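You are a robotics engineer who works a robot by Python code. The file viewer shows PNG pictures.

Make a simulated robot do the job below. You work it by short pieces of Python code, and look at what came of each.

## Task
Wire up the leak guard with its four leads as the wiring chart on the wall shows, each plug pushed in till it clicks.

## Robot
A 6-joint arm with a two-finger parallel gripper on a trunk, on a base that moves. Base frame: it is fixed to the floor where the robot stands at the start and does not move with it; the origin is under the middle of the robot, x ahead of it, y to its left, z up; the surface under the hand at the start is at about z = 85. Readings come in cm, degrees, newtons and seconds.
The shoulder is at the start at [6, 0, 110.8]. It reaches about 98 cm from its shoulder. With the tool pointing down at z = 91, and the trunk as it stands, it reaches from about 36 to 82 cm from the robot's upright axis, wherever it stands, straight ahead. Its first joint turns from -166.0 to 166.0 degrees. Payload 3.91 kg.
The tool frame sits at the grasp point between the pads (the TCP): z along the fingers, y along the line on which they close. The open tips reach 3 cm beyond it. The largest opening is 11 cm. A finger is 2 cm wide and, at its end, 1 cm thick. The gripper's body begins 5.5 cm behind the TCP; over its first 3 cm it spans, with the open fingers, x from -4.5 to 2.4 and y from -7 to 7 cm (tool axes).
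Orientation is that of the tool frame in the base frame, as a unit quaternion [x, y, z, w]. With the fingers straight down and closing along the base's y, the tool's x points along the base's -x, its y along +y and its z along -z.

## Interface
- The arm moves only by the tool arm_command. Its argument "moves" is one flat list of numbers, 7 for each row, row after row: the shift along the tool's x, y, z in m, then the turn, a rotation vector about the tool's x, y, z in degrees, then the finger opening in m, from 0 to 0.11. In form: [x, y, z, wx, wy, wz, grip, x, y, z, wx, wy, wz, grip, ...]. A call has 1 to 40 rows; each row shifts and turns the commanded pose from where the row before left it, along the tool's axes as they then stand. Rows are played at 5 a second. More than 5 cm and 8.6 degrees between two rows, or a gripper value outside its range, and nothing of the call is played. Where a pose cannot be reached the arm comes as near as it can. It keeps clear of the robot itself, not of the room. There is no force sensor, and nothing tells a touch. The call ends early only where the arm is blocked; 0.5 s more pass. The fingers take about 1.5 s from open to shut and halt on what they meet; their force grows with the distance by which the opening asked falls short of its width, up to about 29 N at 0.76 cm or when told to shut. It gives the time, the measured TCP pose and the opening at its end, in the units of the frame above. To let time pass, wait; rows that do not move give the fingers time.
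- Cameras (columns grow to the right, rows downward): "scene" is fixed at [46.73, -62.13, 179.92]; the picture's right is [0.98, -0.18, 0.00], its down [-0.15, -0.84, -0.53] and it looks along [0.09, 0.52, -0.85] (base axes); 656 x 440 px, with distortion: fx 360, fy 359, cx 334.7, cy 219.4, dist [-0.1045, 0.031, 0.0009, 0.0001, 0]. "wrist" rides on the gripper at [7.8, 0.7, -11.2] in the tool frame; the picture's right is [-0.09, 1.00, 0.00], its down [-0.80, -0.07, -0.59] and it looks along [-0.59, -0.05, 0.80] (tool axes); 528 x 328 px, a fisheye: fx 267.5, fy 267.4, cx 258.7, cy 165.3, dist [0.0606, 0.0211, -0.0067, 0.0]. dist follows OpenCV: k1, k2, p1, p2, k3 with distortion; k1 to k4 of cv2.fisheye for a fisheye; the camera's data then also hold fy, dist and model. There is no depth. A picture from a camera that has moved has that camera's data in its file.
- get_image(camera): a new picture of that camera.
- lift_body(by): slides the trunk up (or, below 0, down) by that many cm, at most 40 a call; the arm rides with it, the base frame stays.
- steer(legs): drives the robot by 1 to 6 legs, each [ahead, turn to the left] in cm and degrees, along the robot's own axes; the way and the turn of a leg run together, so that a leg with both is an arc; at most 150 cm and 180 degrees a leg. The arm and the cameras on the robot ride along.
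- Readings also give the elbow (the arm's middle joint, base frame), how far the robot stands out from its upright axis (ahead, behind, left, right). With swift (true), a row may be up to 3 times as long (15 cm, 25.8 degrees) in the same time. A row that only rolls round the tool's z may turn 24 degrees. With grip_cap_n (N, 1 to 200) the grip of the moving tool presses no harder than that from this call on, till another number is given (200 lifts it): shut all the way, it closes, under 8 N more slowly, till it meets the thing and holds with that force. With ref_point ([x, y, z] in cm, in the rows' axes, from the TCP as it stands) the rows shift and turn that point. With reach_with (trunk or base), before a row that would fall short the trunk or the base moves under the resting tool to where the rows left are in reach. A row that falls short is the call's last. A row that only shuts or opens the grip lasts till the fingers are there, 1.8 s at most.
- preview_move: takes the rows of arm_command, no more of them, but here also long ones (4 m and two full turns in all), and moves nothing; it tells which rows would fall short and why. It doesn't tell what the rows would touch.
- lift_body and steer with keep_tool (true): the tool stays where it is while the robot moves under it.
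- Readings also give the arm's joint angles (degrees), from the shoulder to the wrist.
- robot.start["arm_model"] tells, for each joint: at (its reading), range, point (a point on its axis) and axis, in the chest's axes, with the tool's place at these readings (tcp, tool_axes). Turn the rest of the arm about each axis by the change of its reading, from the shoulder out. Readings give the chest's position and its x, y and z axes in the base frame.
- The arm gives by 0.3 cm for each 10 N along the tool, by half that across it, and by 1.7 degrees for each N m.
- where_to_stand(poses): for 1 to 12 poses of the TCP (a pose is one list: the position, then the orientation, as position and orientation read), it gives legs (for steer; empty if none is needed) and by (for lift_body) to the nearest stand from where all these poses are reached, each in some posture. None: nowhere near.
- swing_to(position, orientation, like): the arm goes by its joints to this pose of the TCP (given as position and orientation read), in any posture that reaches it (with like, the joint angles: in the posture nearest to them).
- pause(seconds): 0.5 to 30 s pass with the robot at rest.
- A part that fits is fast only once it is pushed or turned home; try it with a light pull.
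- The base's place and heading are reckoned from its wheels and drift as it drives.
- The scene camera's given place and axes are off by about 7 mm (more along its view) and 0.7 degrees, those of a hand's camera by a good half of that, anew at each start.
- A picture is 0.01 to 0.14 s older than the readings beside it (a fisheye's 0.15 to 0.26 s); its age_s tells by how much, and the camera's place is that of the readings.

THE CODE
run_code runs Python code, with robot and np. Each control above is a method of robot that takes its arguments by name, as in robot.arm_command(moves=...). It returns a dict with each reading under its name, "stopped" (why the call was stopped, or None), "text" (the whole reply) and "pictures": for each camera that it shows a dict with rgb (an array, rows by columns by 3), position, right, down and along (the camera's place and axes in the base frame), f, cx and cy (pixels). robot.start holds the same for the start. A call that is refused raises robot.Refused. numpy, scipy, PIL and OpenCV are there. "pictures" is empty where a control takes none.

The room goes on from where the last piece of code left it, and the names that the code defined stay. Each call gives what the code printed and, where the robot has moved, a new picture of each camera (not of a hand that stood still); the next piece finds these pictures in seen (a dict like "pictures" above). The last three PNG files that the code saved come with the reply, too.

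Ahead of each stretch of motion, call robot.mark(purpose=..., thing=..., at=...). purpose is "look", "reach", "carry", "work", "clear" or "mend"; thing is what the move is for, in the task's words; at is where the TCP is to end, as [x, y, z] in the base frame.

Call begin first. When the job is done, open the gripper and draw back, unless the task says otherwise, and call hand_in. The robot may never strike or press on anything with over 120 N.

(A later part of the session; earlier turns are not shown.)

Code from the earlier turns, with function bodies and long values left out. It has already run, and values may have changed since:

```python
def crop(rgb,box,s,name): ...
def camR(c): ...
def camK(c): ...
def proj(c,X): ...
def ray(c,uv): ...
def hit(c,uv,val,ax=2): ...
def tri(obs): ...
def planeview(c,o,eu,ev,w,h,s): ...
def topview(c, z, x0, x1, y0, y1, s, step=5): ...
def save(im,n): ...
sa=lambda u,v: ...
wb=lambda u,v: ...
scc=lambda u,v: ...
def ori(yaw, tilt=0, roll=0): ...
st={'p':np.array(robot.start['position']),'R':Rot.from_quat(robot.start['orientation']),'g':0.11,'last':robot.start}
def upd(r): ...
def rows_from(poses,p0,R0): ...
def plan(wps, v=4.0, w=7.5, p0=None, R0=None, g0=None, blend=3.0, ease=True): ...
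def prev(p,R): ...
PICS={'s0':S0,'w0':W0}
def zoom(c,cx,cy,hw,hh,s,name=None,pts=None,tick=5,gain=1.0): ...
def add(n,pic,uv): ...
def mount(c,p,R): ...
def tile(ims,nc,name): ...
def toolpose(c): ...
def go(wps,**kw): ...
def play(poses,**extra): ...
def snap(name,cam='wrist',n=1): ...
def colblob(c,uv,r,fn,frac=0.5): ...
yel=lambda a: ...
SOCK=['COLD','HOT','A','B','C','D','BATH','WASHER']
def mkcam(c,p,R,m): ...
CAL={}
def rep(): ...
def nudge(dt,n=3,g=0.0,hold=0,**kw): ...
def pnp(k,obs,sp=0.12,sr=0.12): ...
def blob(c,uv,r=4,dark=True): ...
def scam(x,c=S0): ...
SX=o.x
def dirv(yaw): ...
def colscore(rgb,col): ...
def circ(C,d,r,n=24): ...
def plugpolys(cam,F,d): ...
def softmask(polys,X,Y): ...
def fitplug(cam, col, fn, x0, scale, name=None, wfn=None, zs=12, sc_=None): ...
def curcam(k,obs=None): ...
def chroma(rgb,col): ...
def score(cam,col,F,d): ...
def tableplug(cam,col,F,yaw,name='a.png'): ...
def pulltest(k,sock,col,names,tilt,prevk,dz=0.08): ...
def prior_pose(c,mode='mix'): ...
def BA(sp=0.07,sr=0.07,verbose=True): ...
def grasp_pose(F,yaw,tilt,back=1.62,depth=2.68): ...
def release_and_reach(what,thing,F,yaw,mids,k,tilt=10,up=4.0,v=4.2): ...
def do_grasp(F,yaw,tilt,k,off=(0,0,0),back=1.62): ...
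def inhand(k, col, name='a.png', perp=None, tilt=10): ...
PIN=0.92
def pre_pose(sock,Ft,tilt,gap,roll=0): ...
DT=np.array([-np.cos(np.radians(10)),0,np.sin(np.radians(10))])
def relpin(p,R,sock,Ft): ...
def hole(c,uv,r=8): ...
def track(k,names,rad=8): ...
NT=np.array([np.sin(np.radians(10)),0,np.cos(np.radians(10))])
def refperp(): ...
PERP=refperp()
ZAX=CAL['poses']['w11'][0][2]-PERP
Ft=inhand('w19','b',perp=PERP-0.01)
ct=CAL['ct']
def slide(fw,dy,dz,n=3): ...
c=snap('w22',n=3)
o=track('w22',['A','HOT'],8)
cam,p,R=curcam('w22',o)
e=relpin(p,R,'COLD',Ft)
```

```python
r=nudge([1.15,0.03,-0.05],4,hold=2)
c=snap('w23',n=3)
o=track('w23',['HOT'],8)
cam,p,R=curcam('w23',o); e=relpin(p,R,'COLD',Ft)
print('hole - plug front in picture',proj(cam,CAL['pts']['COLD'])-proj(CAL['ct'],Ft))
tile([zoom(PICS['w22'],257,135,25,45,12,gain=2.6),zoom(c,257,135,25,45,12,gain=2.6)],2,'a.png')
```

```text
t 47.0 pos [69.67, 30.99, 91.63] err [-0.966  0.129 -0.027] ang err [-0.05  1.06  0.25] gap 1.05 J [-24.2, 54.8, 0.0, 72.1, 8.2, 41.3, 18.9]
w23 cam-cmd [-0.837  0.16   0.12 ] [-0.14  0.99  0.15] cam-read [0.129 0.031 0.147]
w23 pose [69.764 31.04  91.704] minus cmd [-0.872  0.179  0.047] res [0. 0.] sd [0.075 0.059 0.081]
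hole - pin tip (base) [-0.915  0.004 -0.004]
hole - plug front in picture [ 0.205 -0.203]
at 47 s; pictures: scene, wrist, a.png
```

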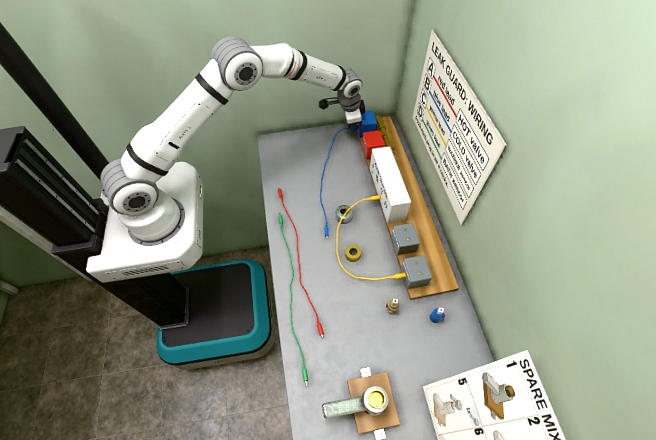

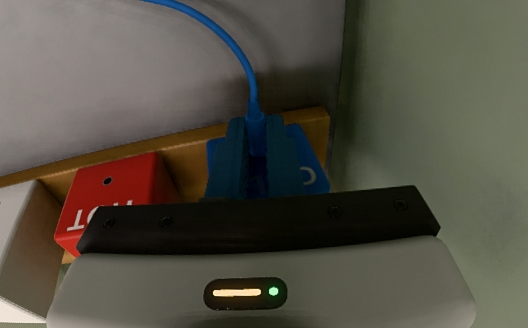

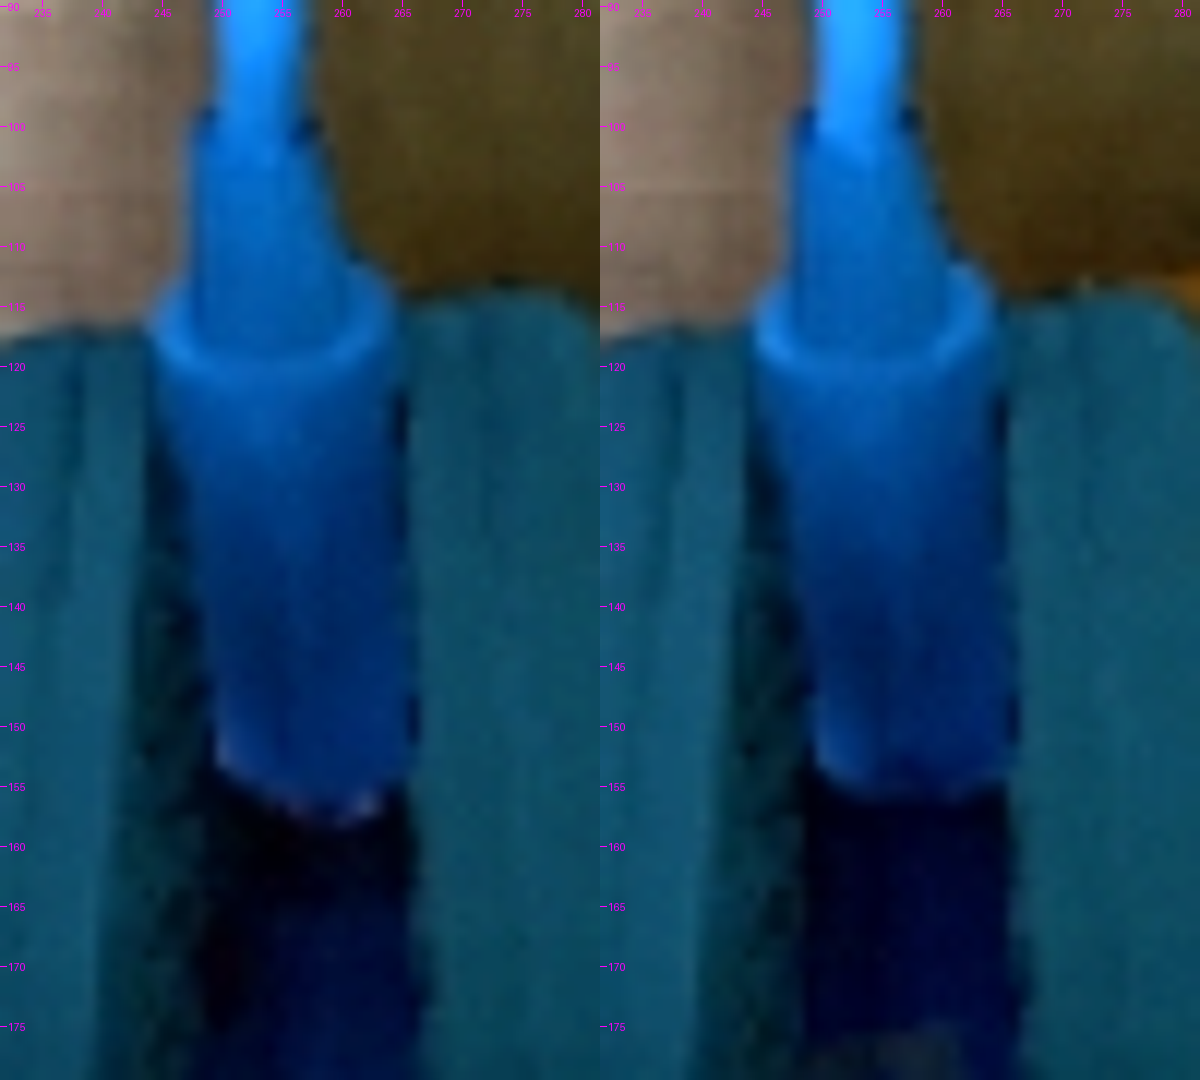

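```python
def pulltest(k,sock,col,names,prevk,dz=0.05,gain=2):
    nudge([-0.8,0,dz],2)
    nudge([-0.75,0,0],3,hold=2,grip_cap_n=3)
    c=snap(k,n=3); o=track(k,names,8); cam,p,R=curcam(k,o)
    H=CAL['pts'][sock]; d=dirv(0.6)
    tile([zoom(PICS[prevk],257,135,25,45,12,gain=gain),zoom(c,257,135,25,45,12,gain=gain,pts=np.concatenate(plugpolys(cam,H-0.03*d,d)[:2]))],2,'a.png')
    print('hole in tool',R.inv().apply(H-p))
robot.mark(purpose='work',thing='light pull on the blue plug in COLD socket',at=[69.1,30.9,91.7])
pulltest('w24','COLD','b',['HOT'],'w23',gain=2.6)
s=snap('s4','scene',n=3); sC=scam(SX,s)
save(topview(sC,85.35,35,85,-55,40,14),'b.png')
zoom(sC,332,226,25,25,16,'c.png')
```

```text
t 47.7 pos [69.64, 31.0, 91.6] err [-0.196  0.139 -0.107] ang err [-0.04  0.16  0.06] gap 1.05 J [-24.4, 54.1, 0.0, 73.5, 8.0, 39.7, 19.1]
t 48.8 pos [69.16, 30.86, 91.97] err [ 0.074 -0.001  0.263] ang err [ 0.09 -0.18 -0.08] gap 1.17 J [-24.6, 53.0, 0.0, 75.5, 7.7, 38.3, 19.5]
w24 cam-cmd [0.097 0.095 0.11 ] [-0.05 -0.25 -0.15] cam-read [ 0.023  0.096 -0.153]
w24 pose [69.196 31.022 91.842] minus cmd [0.11  0.162 0.135] res [ 0. -0.] sd [0.078 0.058 0.079]
hole in tool [-1.955 -0.02   3.335]
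at 49 s; pictures: scene, wrist, a.png, b.png, c.png
```

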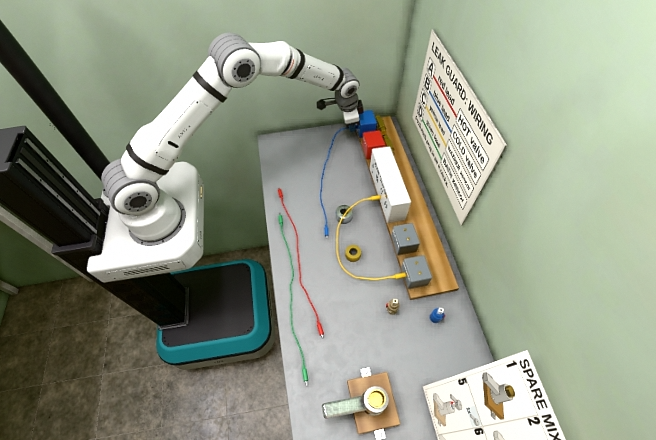

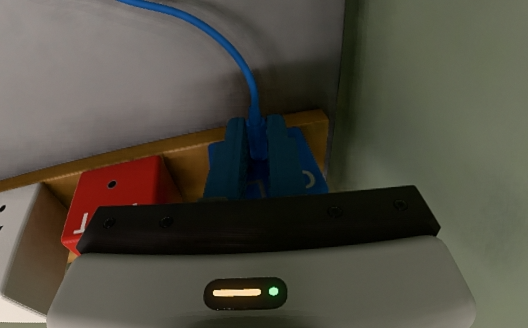

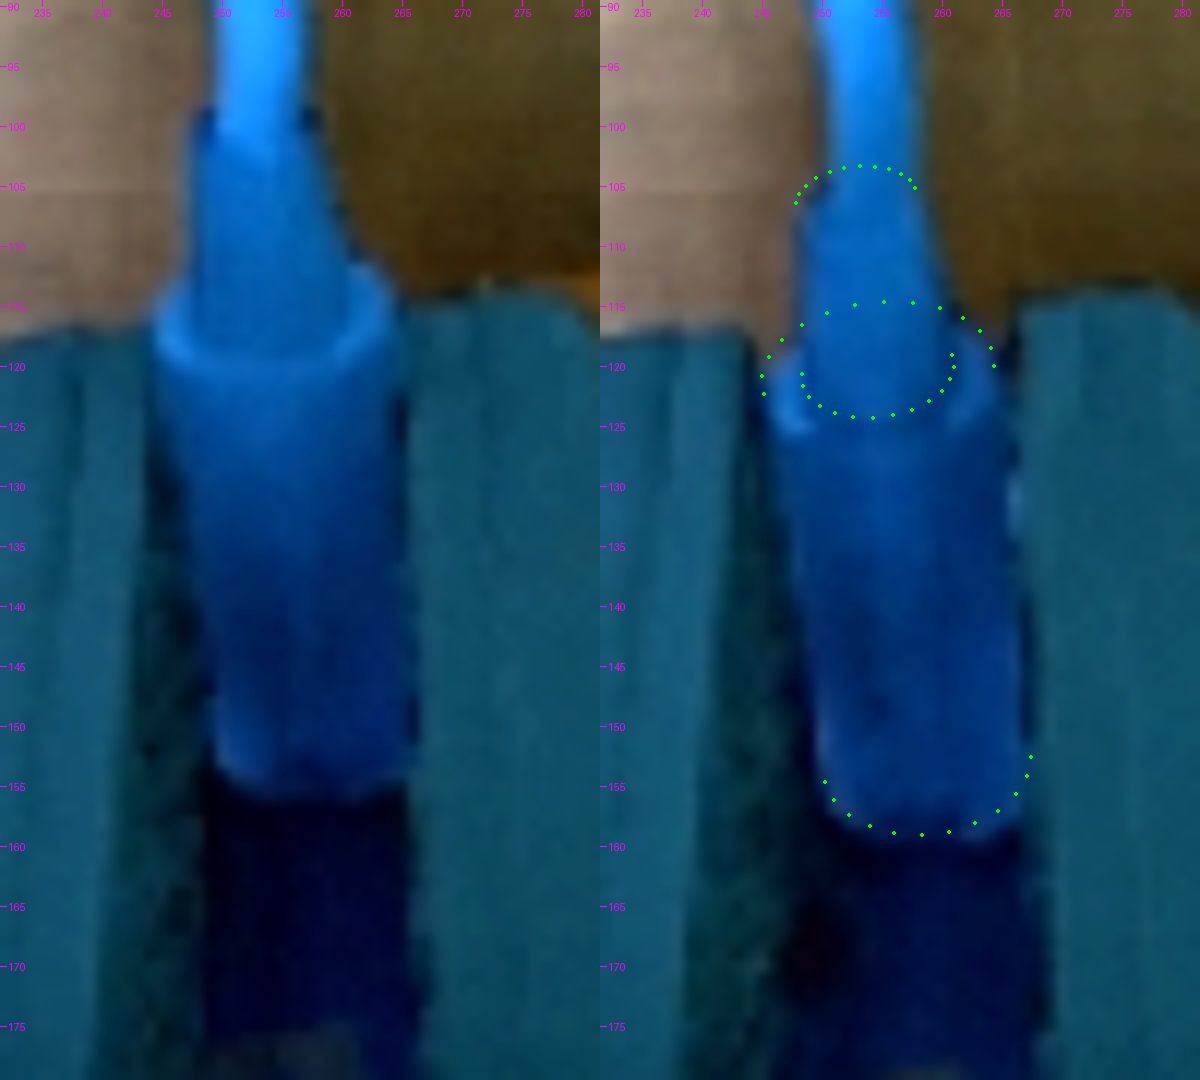

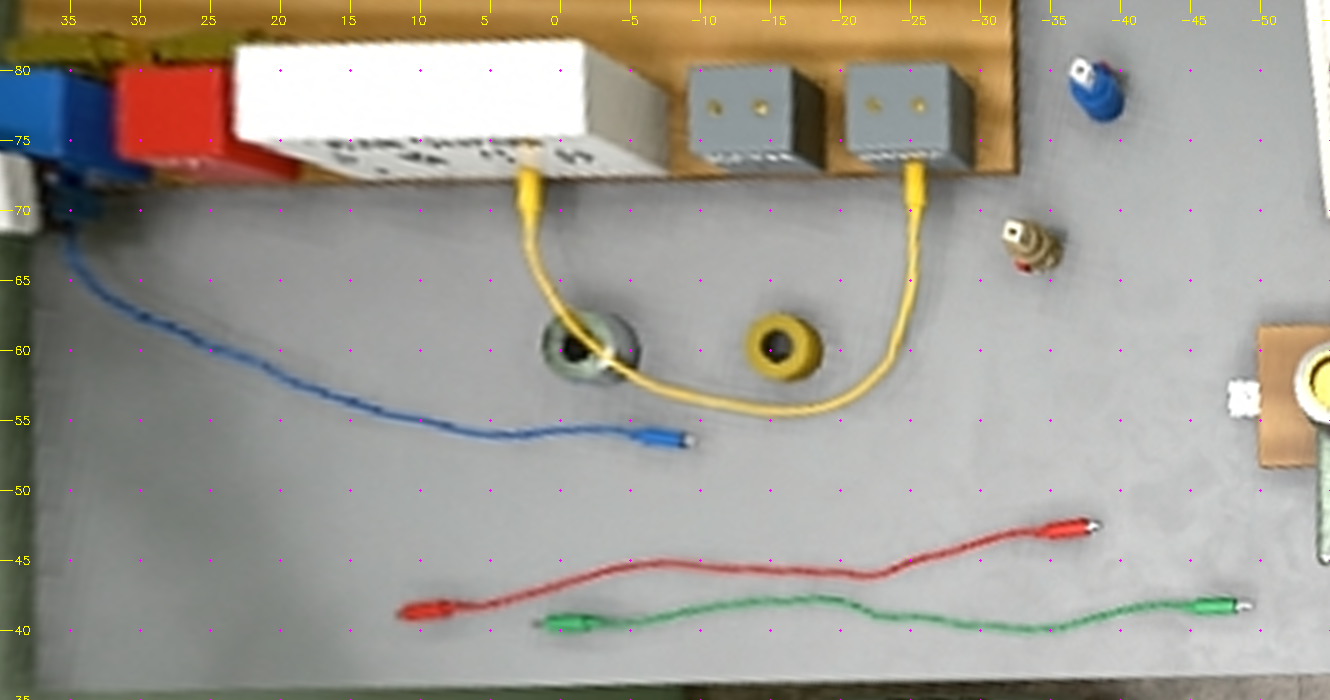

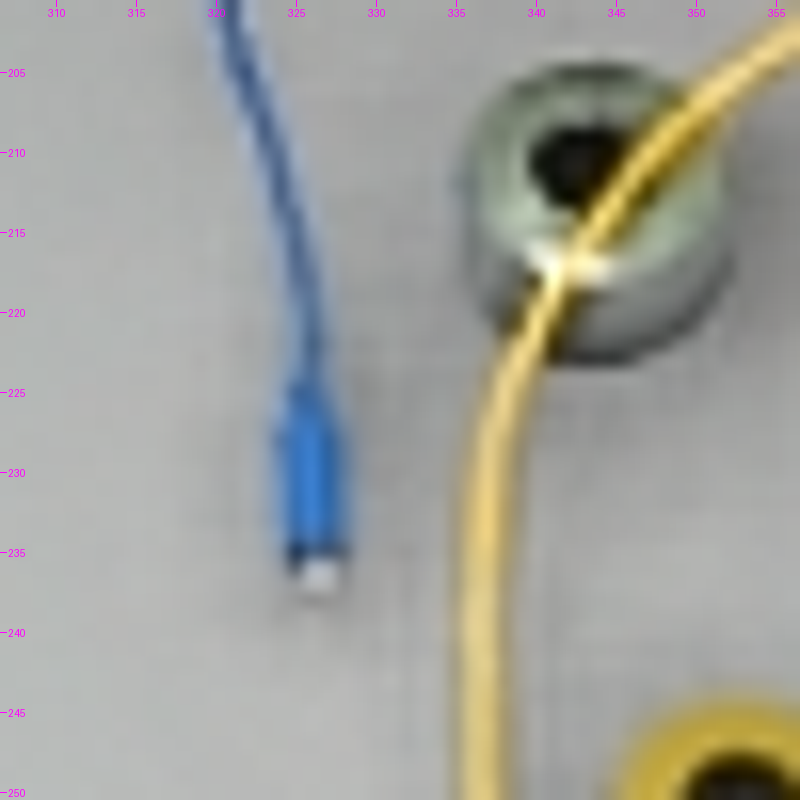

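```python
F=hit(sC,np.array([326.4,235.0]),ZAX); B=hit(sC,np.array([325.8,227.2]),ZAX); yaw=np.degrees(np.arctan2(*(F-B)[1::-1])); print(F,B,yaw)
c=release_and_reach('blue plug in COLD socket','blue lead, second plug',F,yaw,[((63,22,98),ori(-18,10,5)),((54.5,-3,96),ori(yaw+10,10))],'w25')
cam,p,R=curcam('w25'); F,yaw=tableplug(cam,'b',F,yaw)
```

```text
[53.629 -8.733 85.362] [53.904 -6.009 85.362] -95.76005334737187
t 49.3 pos [69.07, 30.9, 91.83] err [-0.016  0.039  0.123] ang err [-0.02 -0.3  -0.1 ] gap 2.53 J [-24.7, 52.9, 0.0, 75.8, 7.7, 38.1, 19.6]
t 53.1 pos [53.87, -6.75, 92.07] err [ 0.031 -0.091  0.069] ang err [ 0.1   0.14 -0.03] gap 2.77 J [3.6, 34.2, 0.0, 114.1, -18.2, 33.5, 107.7]
w25 cam-cmd [-0.176  0.154  0.056] [ 0.03  0.07 -0.17] cam-read [-0.208  0.246 -0.013]
plug front [53.471 -8.859] yaw -97.60435753142797
at 53 s; pictures: scene, wrist, a.png
```

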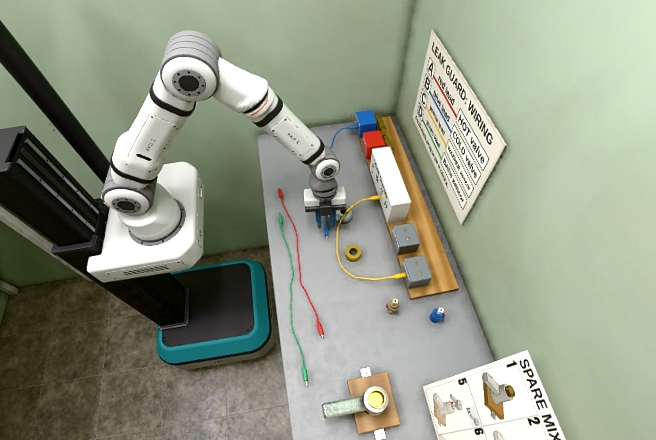

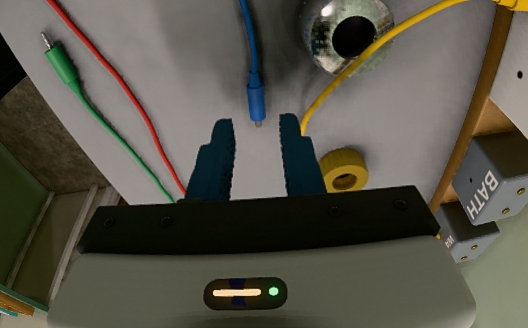

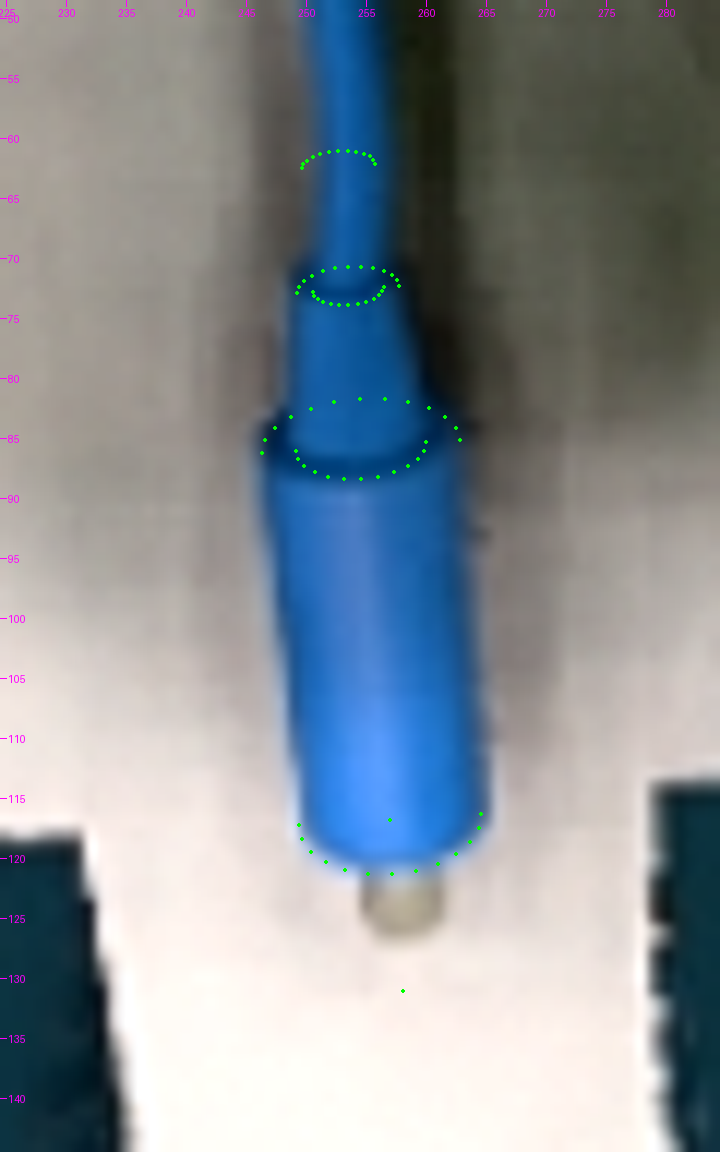

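```python
c=do_grasp(F,yaw,10,'w26',off=(0.05,0,-0.12),back=1.66)
print(prior_pose(c)[0])
Ft=inhand('w26','b',perp=PERP)
```

```text
t 54.4 pos [53.66, -6.66, 88.22] err [-0.143  0.093  0.339] ang err [0.01 0.08 0.11] gap 2.62 J [3.7, 39.0, 0.0, 113.8, -20.6, 29.5, 112.0]
t 55.2 pos [53.71, -6.65, 88.22] err [-0.093  0.103  0.339] ang err [0.01 0.08 0.11] gap 1.06 J [3.7, 38.9, 0.0, 113.9, -20.5, 29.4, 112.0]
w26 cam-cmd [-0.097  0.224  0.321] [0.05 0.   0.07] cam-read [-0.004  0.121 -0.018]
[53.708 -6.595 88.212]
perp 2.7478212659823527 fit [2.191 0.001] Ft [-1.68   0.001  3.086]
at 55 s; pictures: scene, wrist, a.png
```

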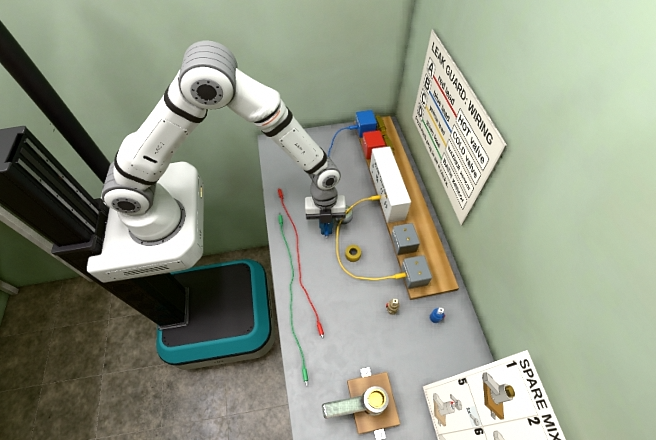

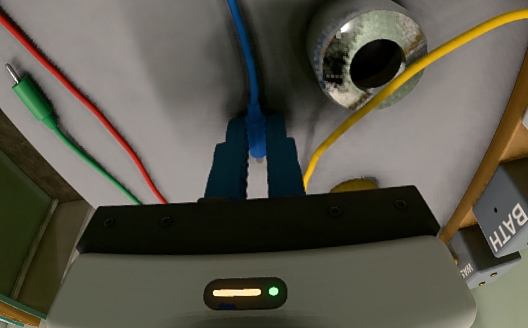

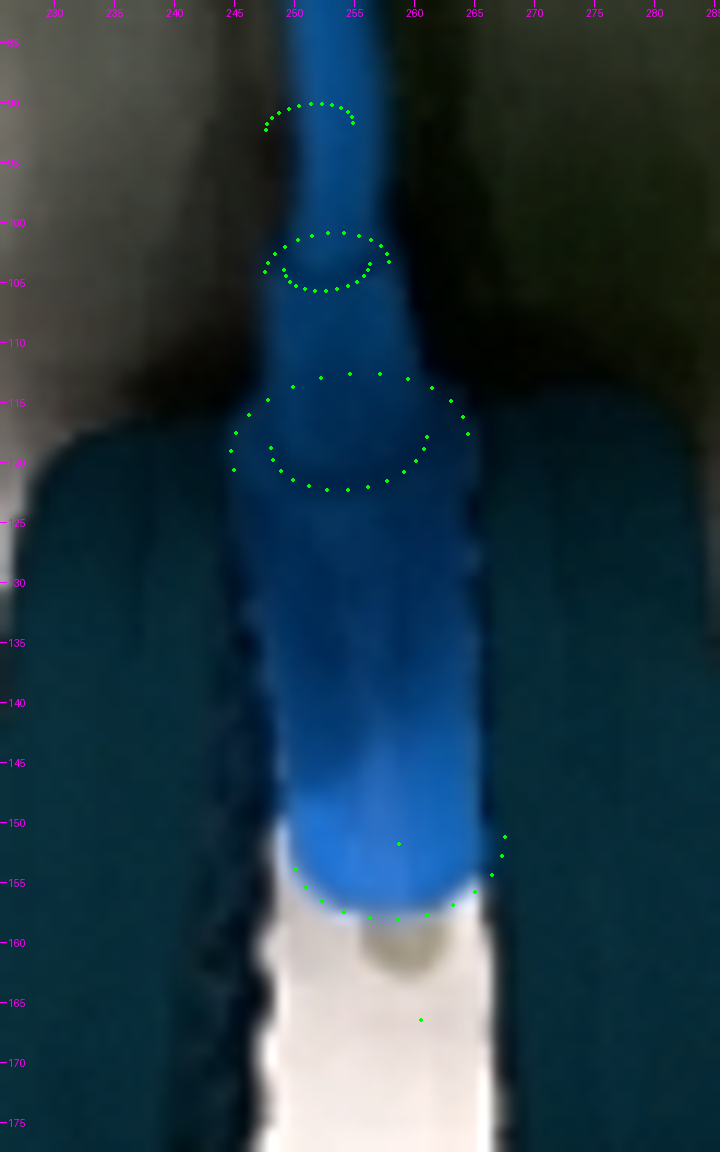

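```python
Ft=2.14*DT+(PERP+0.03)*NT+np.array([0,-0.03,0])
Pp,Pr=pre_pose('B',Ft,10,0.65); Pp=Pp+[0,-0.12,0]; print(Pp)
robot.mark(purpose='carry',thing='blue lead plug to socket B',at=list(map(float,Pp)))
p0=st['cp'].copy()
r=go([(p0+[0.0,0.8,6.5],ori(-88,10),0),((60,3.5,95.5),ori(-20,10),0),(Pp+[-2.2,0,0.4],Pr,0),(Pp,Pr,0)],v=3,blend=1.8,hold=2)
c=snap('w27',n=3)
o=track('w27',['A','B','D','HOT','BATH'],8); print(o)
cam,p,R=curcam('w27',o); e=relpin(p,R,'B',Ft)
zoom(c,257,140,25,50,12,'a.png',gain=1.8,pts=np.r_[np.concatenate(plugpolys(CAL['ct'],Ft,DT)),[o['B']],[proj(CAL['ct'],Ft+PIN*DT)]])
```

```text
[68.273  4.816 91.726]
t 59.1 pos [68.18, 4.65, 91.86] err [-0.093 -0.166  0.134] ang err [ 0.07 -0.1  -0.13] gap 1.06 J [-4.5, 44.8, 0.0, 92.3, -1.1, 32.8, 4.9]
w27 cam-cmd [-0.029 -0.128  0.092] [ 0.15 -0.11 -0.15] cam-read [ 0.063  0.039 -0.043]
{'A': array([333.199, 162.364]), 'B': array([262.186, 168.338]), 'D': array([131.72 , 178.198]), 'HOT': array([463.418, 151.822]), 'BATH': array([ 32.895, 185.579])}
w27 pose [68.123  4.807 91.761] minus cmd [-0.15  -0.01   0.035] res [-0.   0.2  0.1 -0.2 -0.   0.   0.   0.   0.  -0. ] sd [0.016 0.015 0.016]
hole - pin tip (base) [ 0.795  0.137 -0.041]
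at 59 s; pictures: scene, wrist, a.png
```

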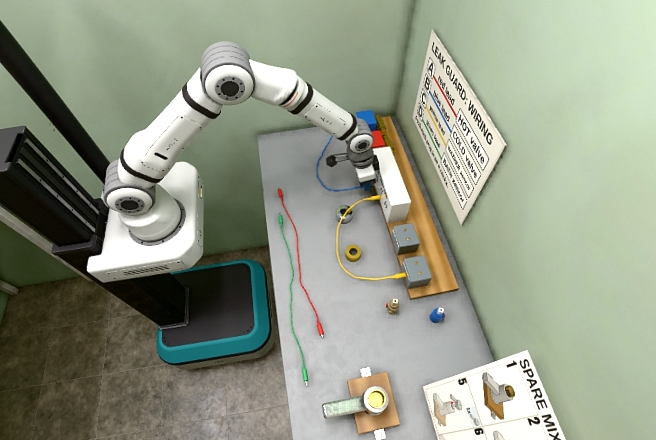

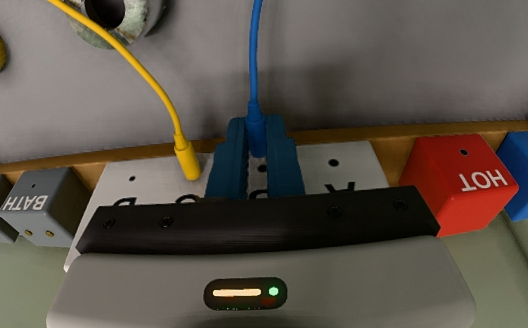

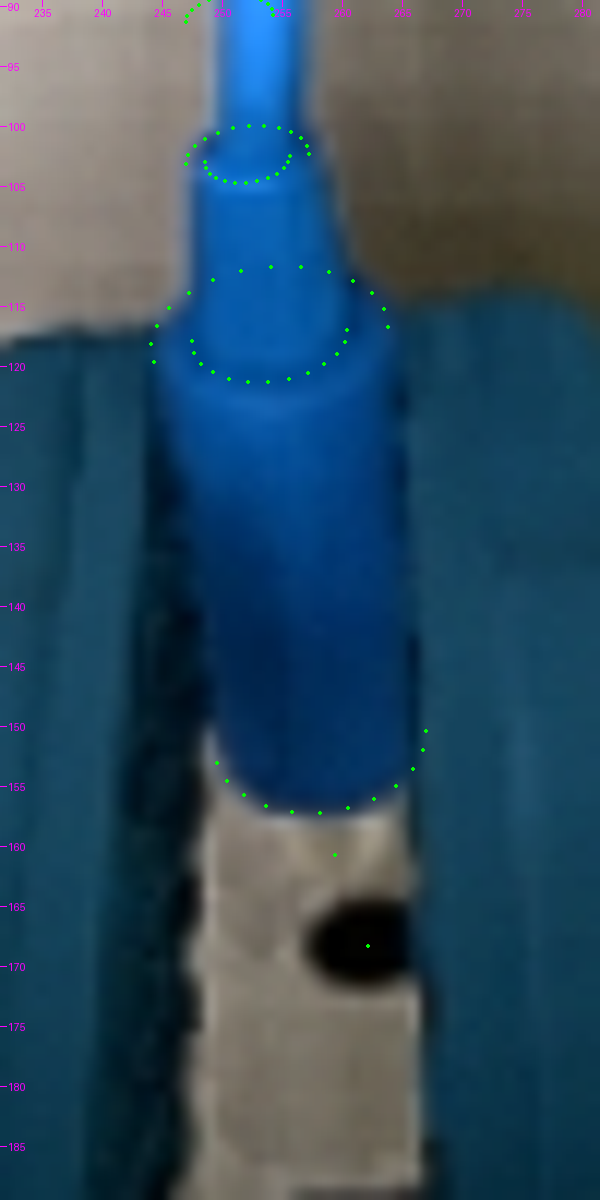

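```python
robot.mark(purpose='work',thing='blue lead plug into socket B',at=[69.85,4.95,91.7])
r=slide(1.4,0.14,-0.02,4)
c=snap('w28',n=3)
o=track('w28',['A','D','HOT','BATH'],8)
cam,p,R=curcam('w28',o); e=relpin(p,R,'B',Ft)
tile([zoom(PICS['w27'],257,135,25,45,12,gain=2.2),zoom(c,257,135,25,45,12,gain=2.2)],2,'a.png')
```

```text
t 60.6 pos [69.42, 4.87, 91.82] err [-0.253 -0.086  0.114] ang err [-0.02  0.36 -0.37] gap 1.06 J [-4.7, 46.3, 0.0, 89.1, -1.4, 34.9, 5.5]
w28 cam-cmd [-0.203 -0.157  0.16 ] [ 0.06  0.2  -0.36] cam-read [ 0.049 -0.07   0.046]
w28 pose [69.33   4.959 91.805] minus cmd [-0.343  0.002  0.099] res [-0.   0.1  0.1 -0.  -0.  -0.1 -0.1  0.1] sd [0.015 0.018 0.016]
hole - pin tip (base) [-0.394  0.006 -0.064]
at 61 s; pictures: scene, wrist, a.png
```

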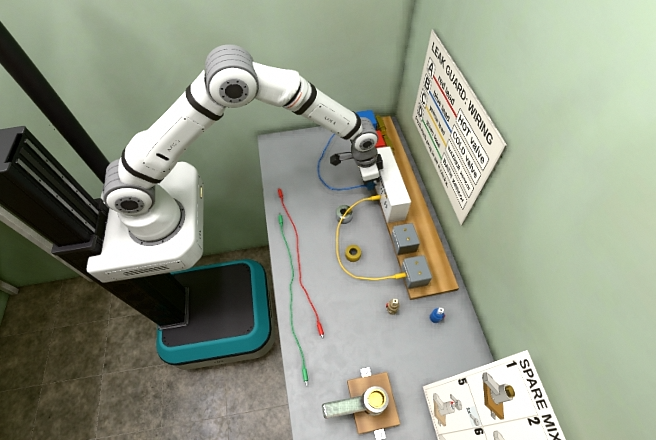

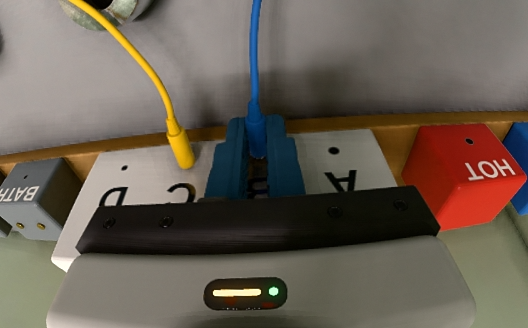

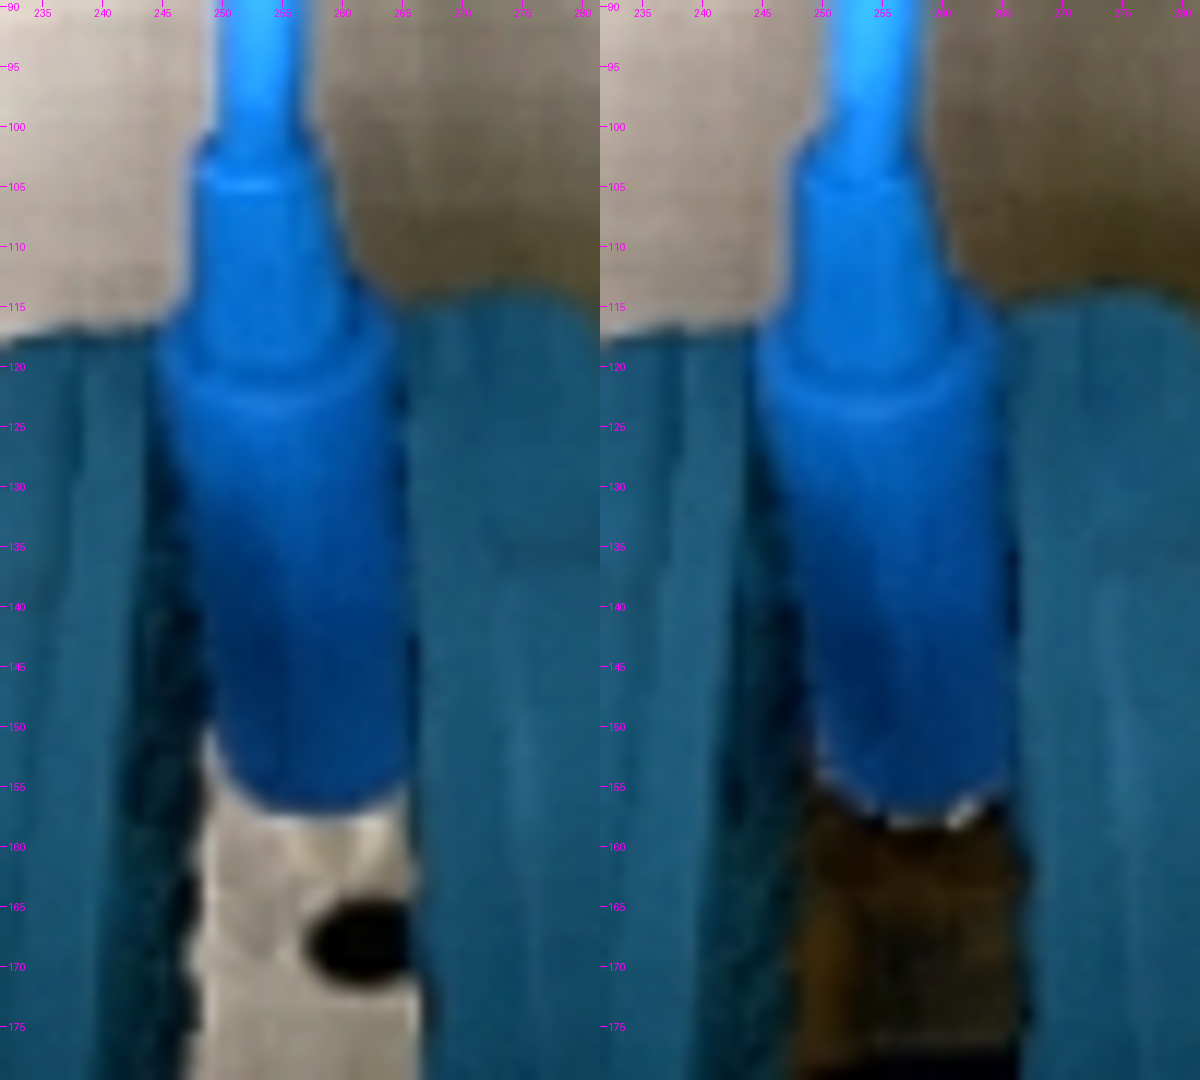

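```python
def home(k,sock,names,push,Ft):
    nudge([push,0.01,-0.03],4,hold=2)
    c=snap(k,n=3); o=track(k,names,8); cam,p,R=curcam(k,o); e=relpin(p,R,sock,Ft)
    return -e[0]>PIN-0.13
ok=home('w29','B',['A','D','HOT','BATH'],1.08,Ft)
if ok:
    robot.mark(purpose='work',thing='light pull on the blue plug in socket B',at=[69.2,4.95,91.75])
    pulltest('w30','B','b',['A','D','HOT','BATH'],'w29',gain=2.4)
s=snap('s5','scene',n=3); sC=scam(SX,s)
save(topview(sC,85.35,35,85,-55,40,14),'b.png')
```

```text
t 61.9 pos [69.85, 4.8, 91.77] err [-0.903 -0.166  0.094] ang err [-0.14  0.82 -0.38] gap 1.06 J [-4.6, 47.3, 0.0, 87.1, -1.4, 36.5, 5.5]
w29 cam-cmd [-0.772 -0.135  0.077] [-0.17  0.77 -0.42] cam-read [ 0.131  0.031 -0.017]
w29 pose [69.885  4.957 91.799] minus cmd [-0.868 -0.009  0.123] res [ 0.1  0.1 -0.1  0.1 -0.  -0.1  0.1 -0.1] sd [0.015 0.017 0.015]
hole - pin tip (base) [-0.923  0.011 -0.031]
t 62.6 pos [69.81, 4.79, 91.73] err [-0.143 -0.176  0.004] ang err [-0.14 -0.21 -0.27] gap 1.06 J [-4.6, 46.6, 0.0, 88.5, -1.4, 34.8, 5.5]
t 63.6 pos [69.3, 4.99, 91.69] err [ 0.097  0.024 -0.036] ang err [-0.16 -0.1  -0.04] gap 1.17 J [-4.7, 45.9, 0.0, 90.0, -1.6, 33.9, 5.4]
w30 cam-cmd [ 0.166 -0.133  0.049] [-0.15 -0.25 -0.01] cam-read [ 0.068 -0.156  0.085]
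w30 pose [69.328  4.957 91.752] minus cmd [ 0.125 -0.009  0.026] res [ 0.   0.1  0.1 -0.1 -0.  -0.  -0.1  0. ] sd [0.015 0.018 0.015]
hole in tool [-2.118 -0.028  3.229]
at 64 s; pictures: scene, wrist, a.png, b.png
```

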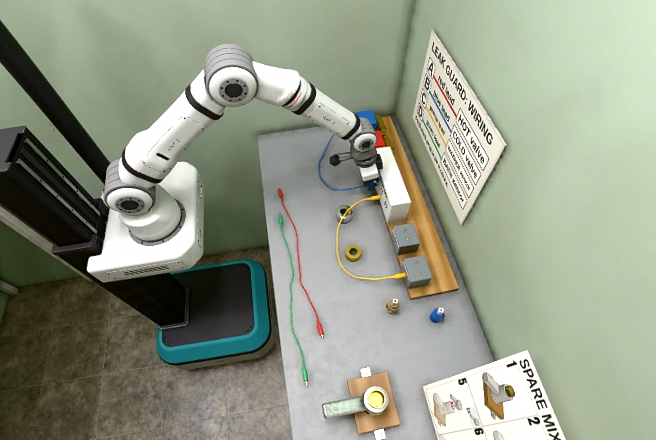

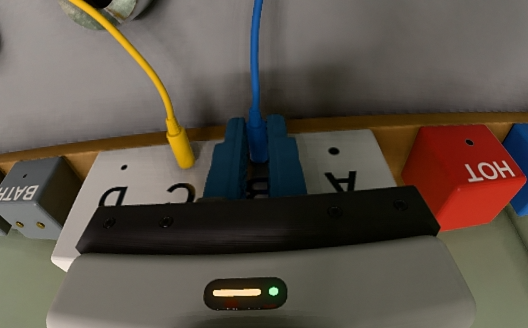

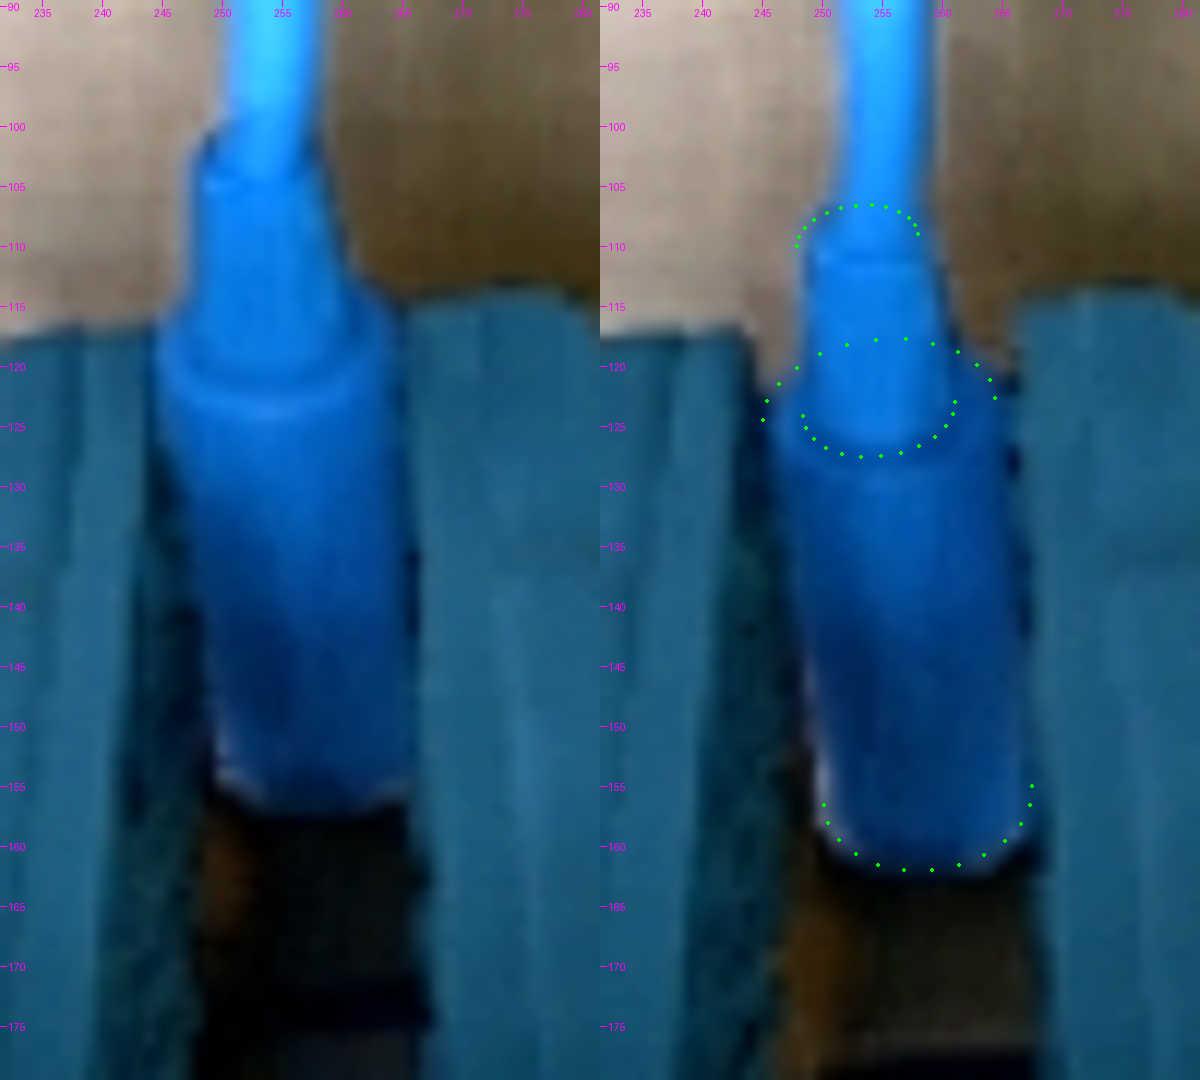

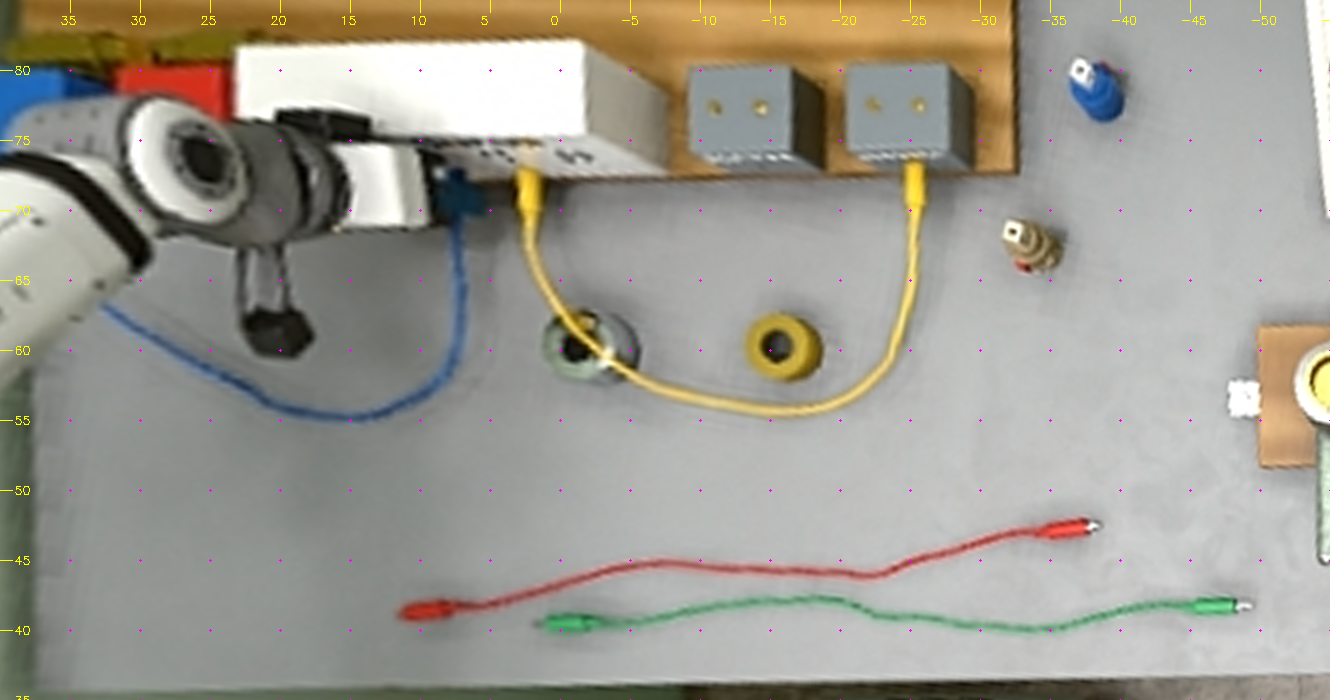

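```python
F=np.array([41.2,11.1,ZAX]); yaw=97
zoom(sC,*proj(sC,F),15,15,24,'b.png',pts=np.concatenate(plugpolys(sC,F,dirv(yaw))[:2]))
c=release_and_reach('blue plug in socket B','red lead, left plug',F,yaw,[((62,5.5,97),ori(15,10)),((43.5,8.5,95.5),ori(88,10))],'w31')
cam,p,R=curcam('w31'); F,yaw=tableplug(cam,'r',F,yaw)
```

```text
t 64.4 pos [69.22, 4.94, 91.71] err [ 0.017 -0.026 -0.016] ang err [-0.05  0.24 -0.03] gap 2.55 J [-4.8, 46.0, 0.0, 89.8, -1.4, 34.5, 5.3]
t 68.1 pos [41.37, 9.17, 91.9] err [-0.084  0.14  -0.101] ang err [-0.09  0.03  0.08] gap 2.8 J [-9.1, 24.6, 0.0, 135.5, 27.6, 21.8, -113.8]
w31 cam-cmd [-0.082  0.38  -0.25 ] [-0.11  0.   -0.03] cam-read [ 0.003  0.24  -0.149]
plug front [41.165 11.07 ] yaw 96.24385329556138
at 68 s; pictures: scene, wrist, b.png, a.png
```

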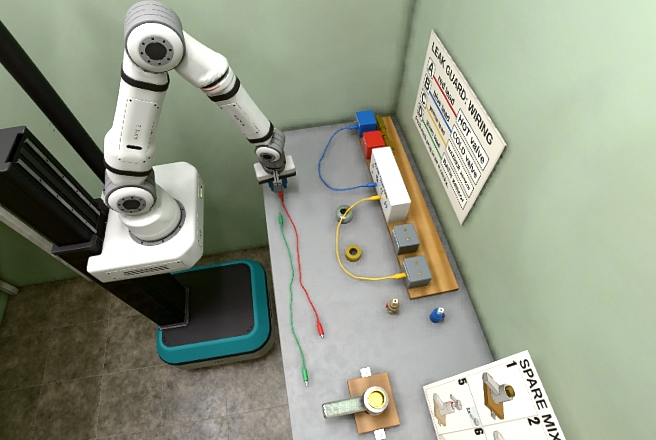

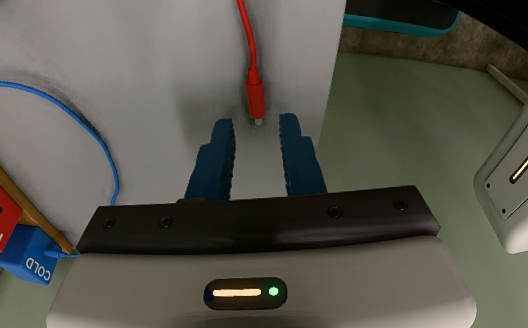

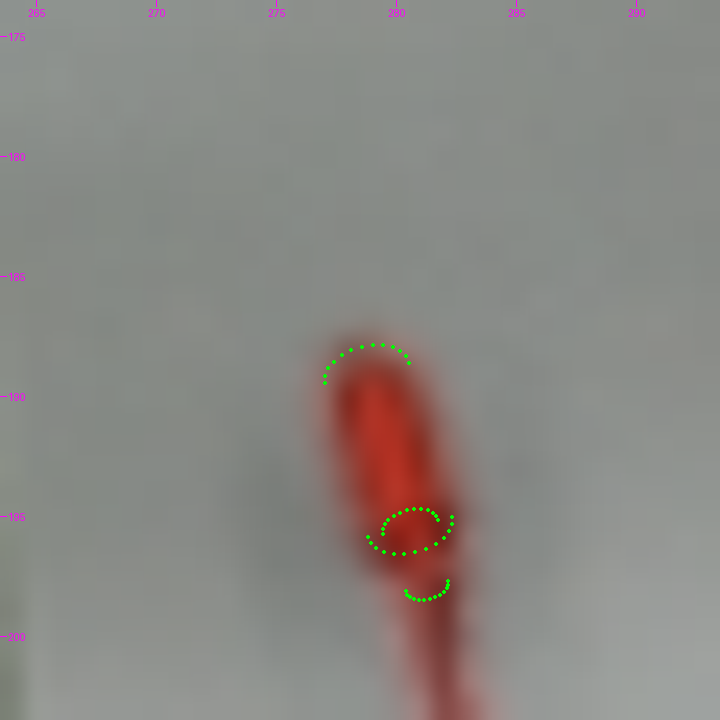

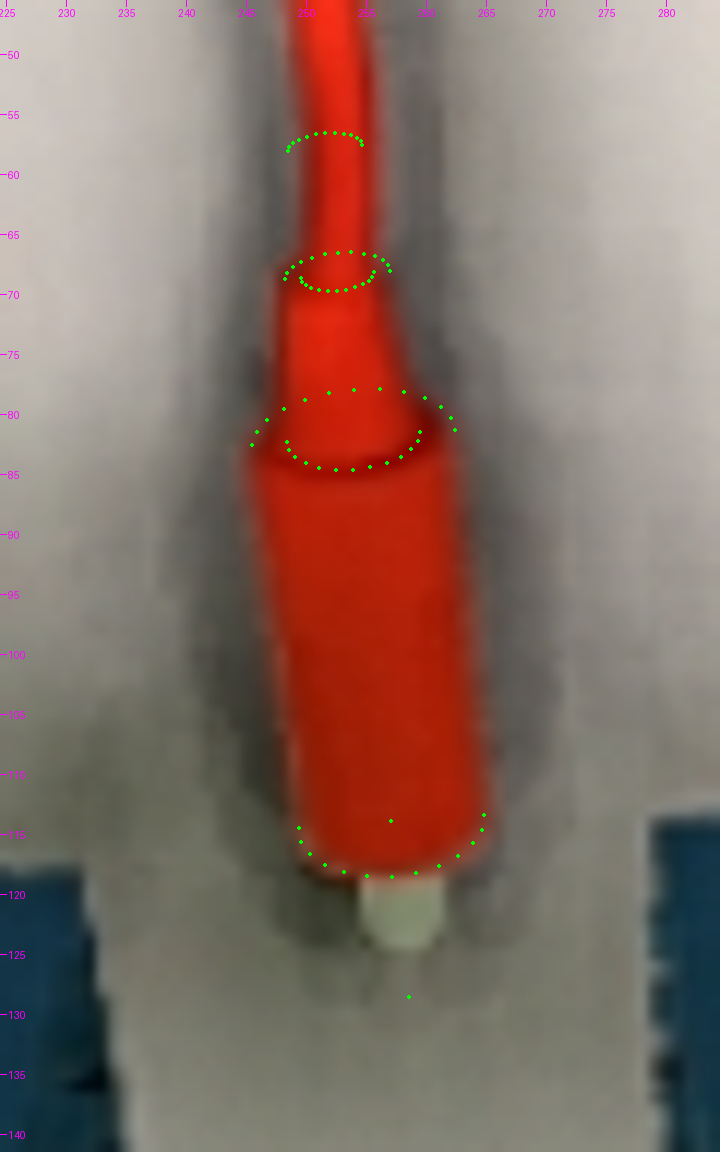

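```python
c=do_grasp(F,yaw,10,'w32',off=(0.08,-0.15,-0.1),back=1.64)
print(prior_pose(c)[0])
Ft=inhand('w32','r',perp=PERP)
```

```text
t 69.5 pos [41.49, 8.94, 88.15] err [0.016 0.113 0.249] ang err [-0.17 -0.    0.18] gap 2.63 J [-8.5, 30.6, 0.0, 135.3, 36.5, 16.9, -123.1]
t 70.3 pos [41.48, 8.9, 88.15] err [0.006 0.073 0.249] ang err [-0.17 -0.02  0.35] gap 1.08 J [-8.5, 30.6, 0.0, 135.3, 36.4, 16.9, -123.1]
w32 cam-cmd [0.051 0.296 0.37 ] [ 0.01 -0.03  0.21] cam-read [0.045 0.223 0.121]
[41.5    9.    88.204]
perp 2.7478212659823527 fit [ 2.335 -0.013] Ft [-1.822 -0.013  3.112]
at 70 s; pictures: scene, wrist, a.png
```

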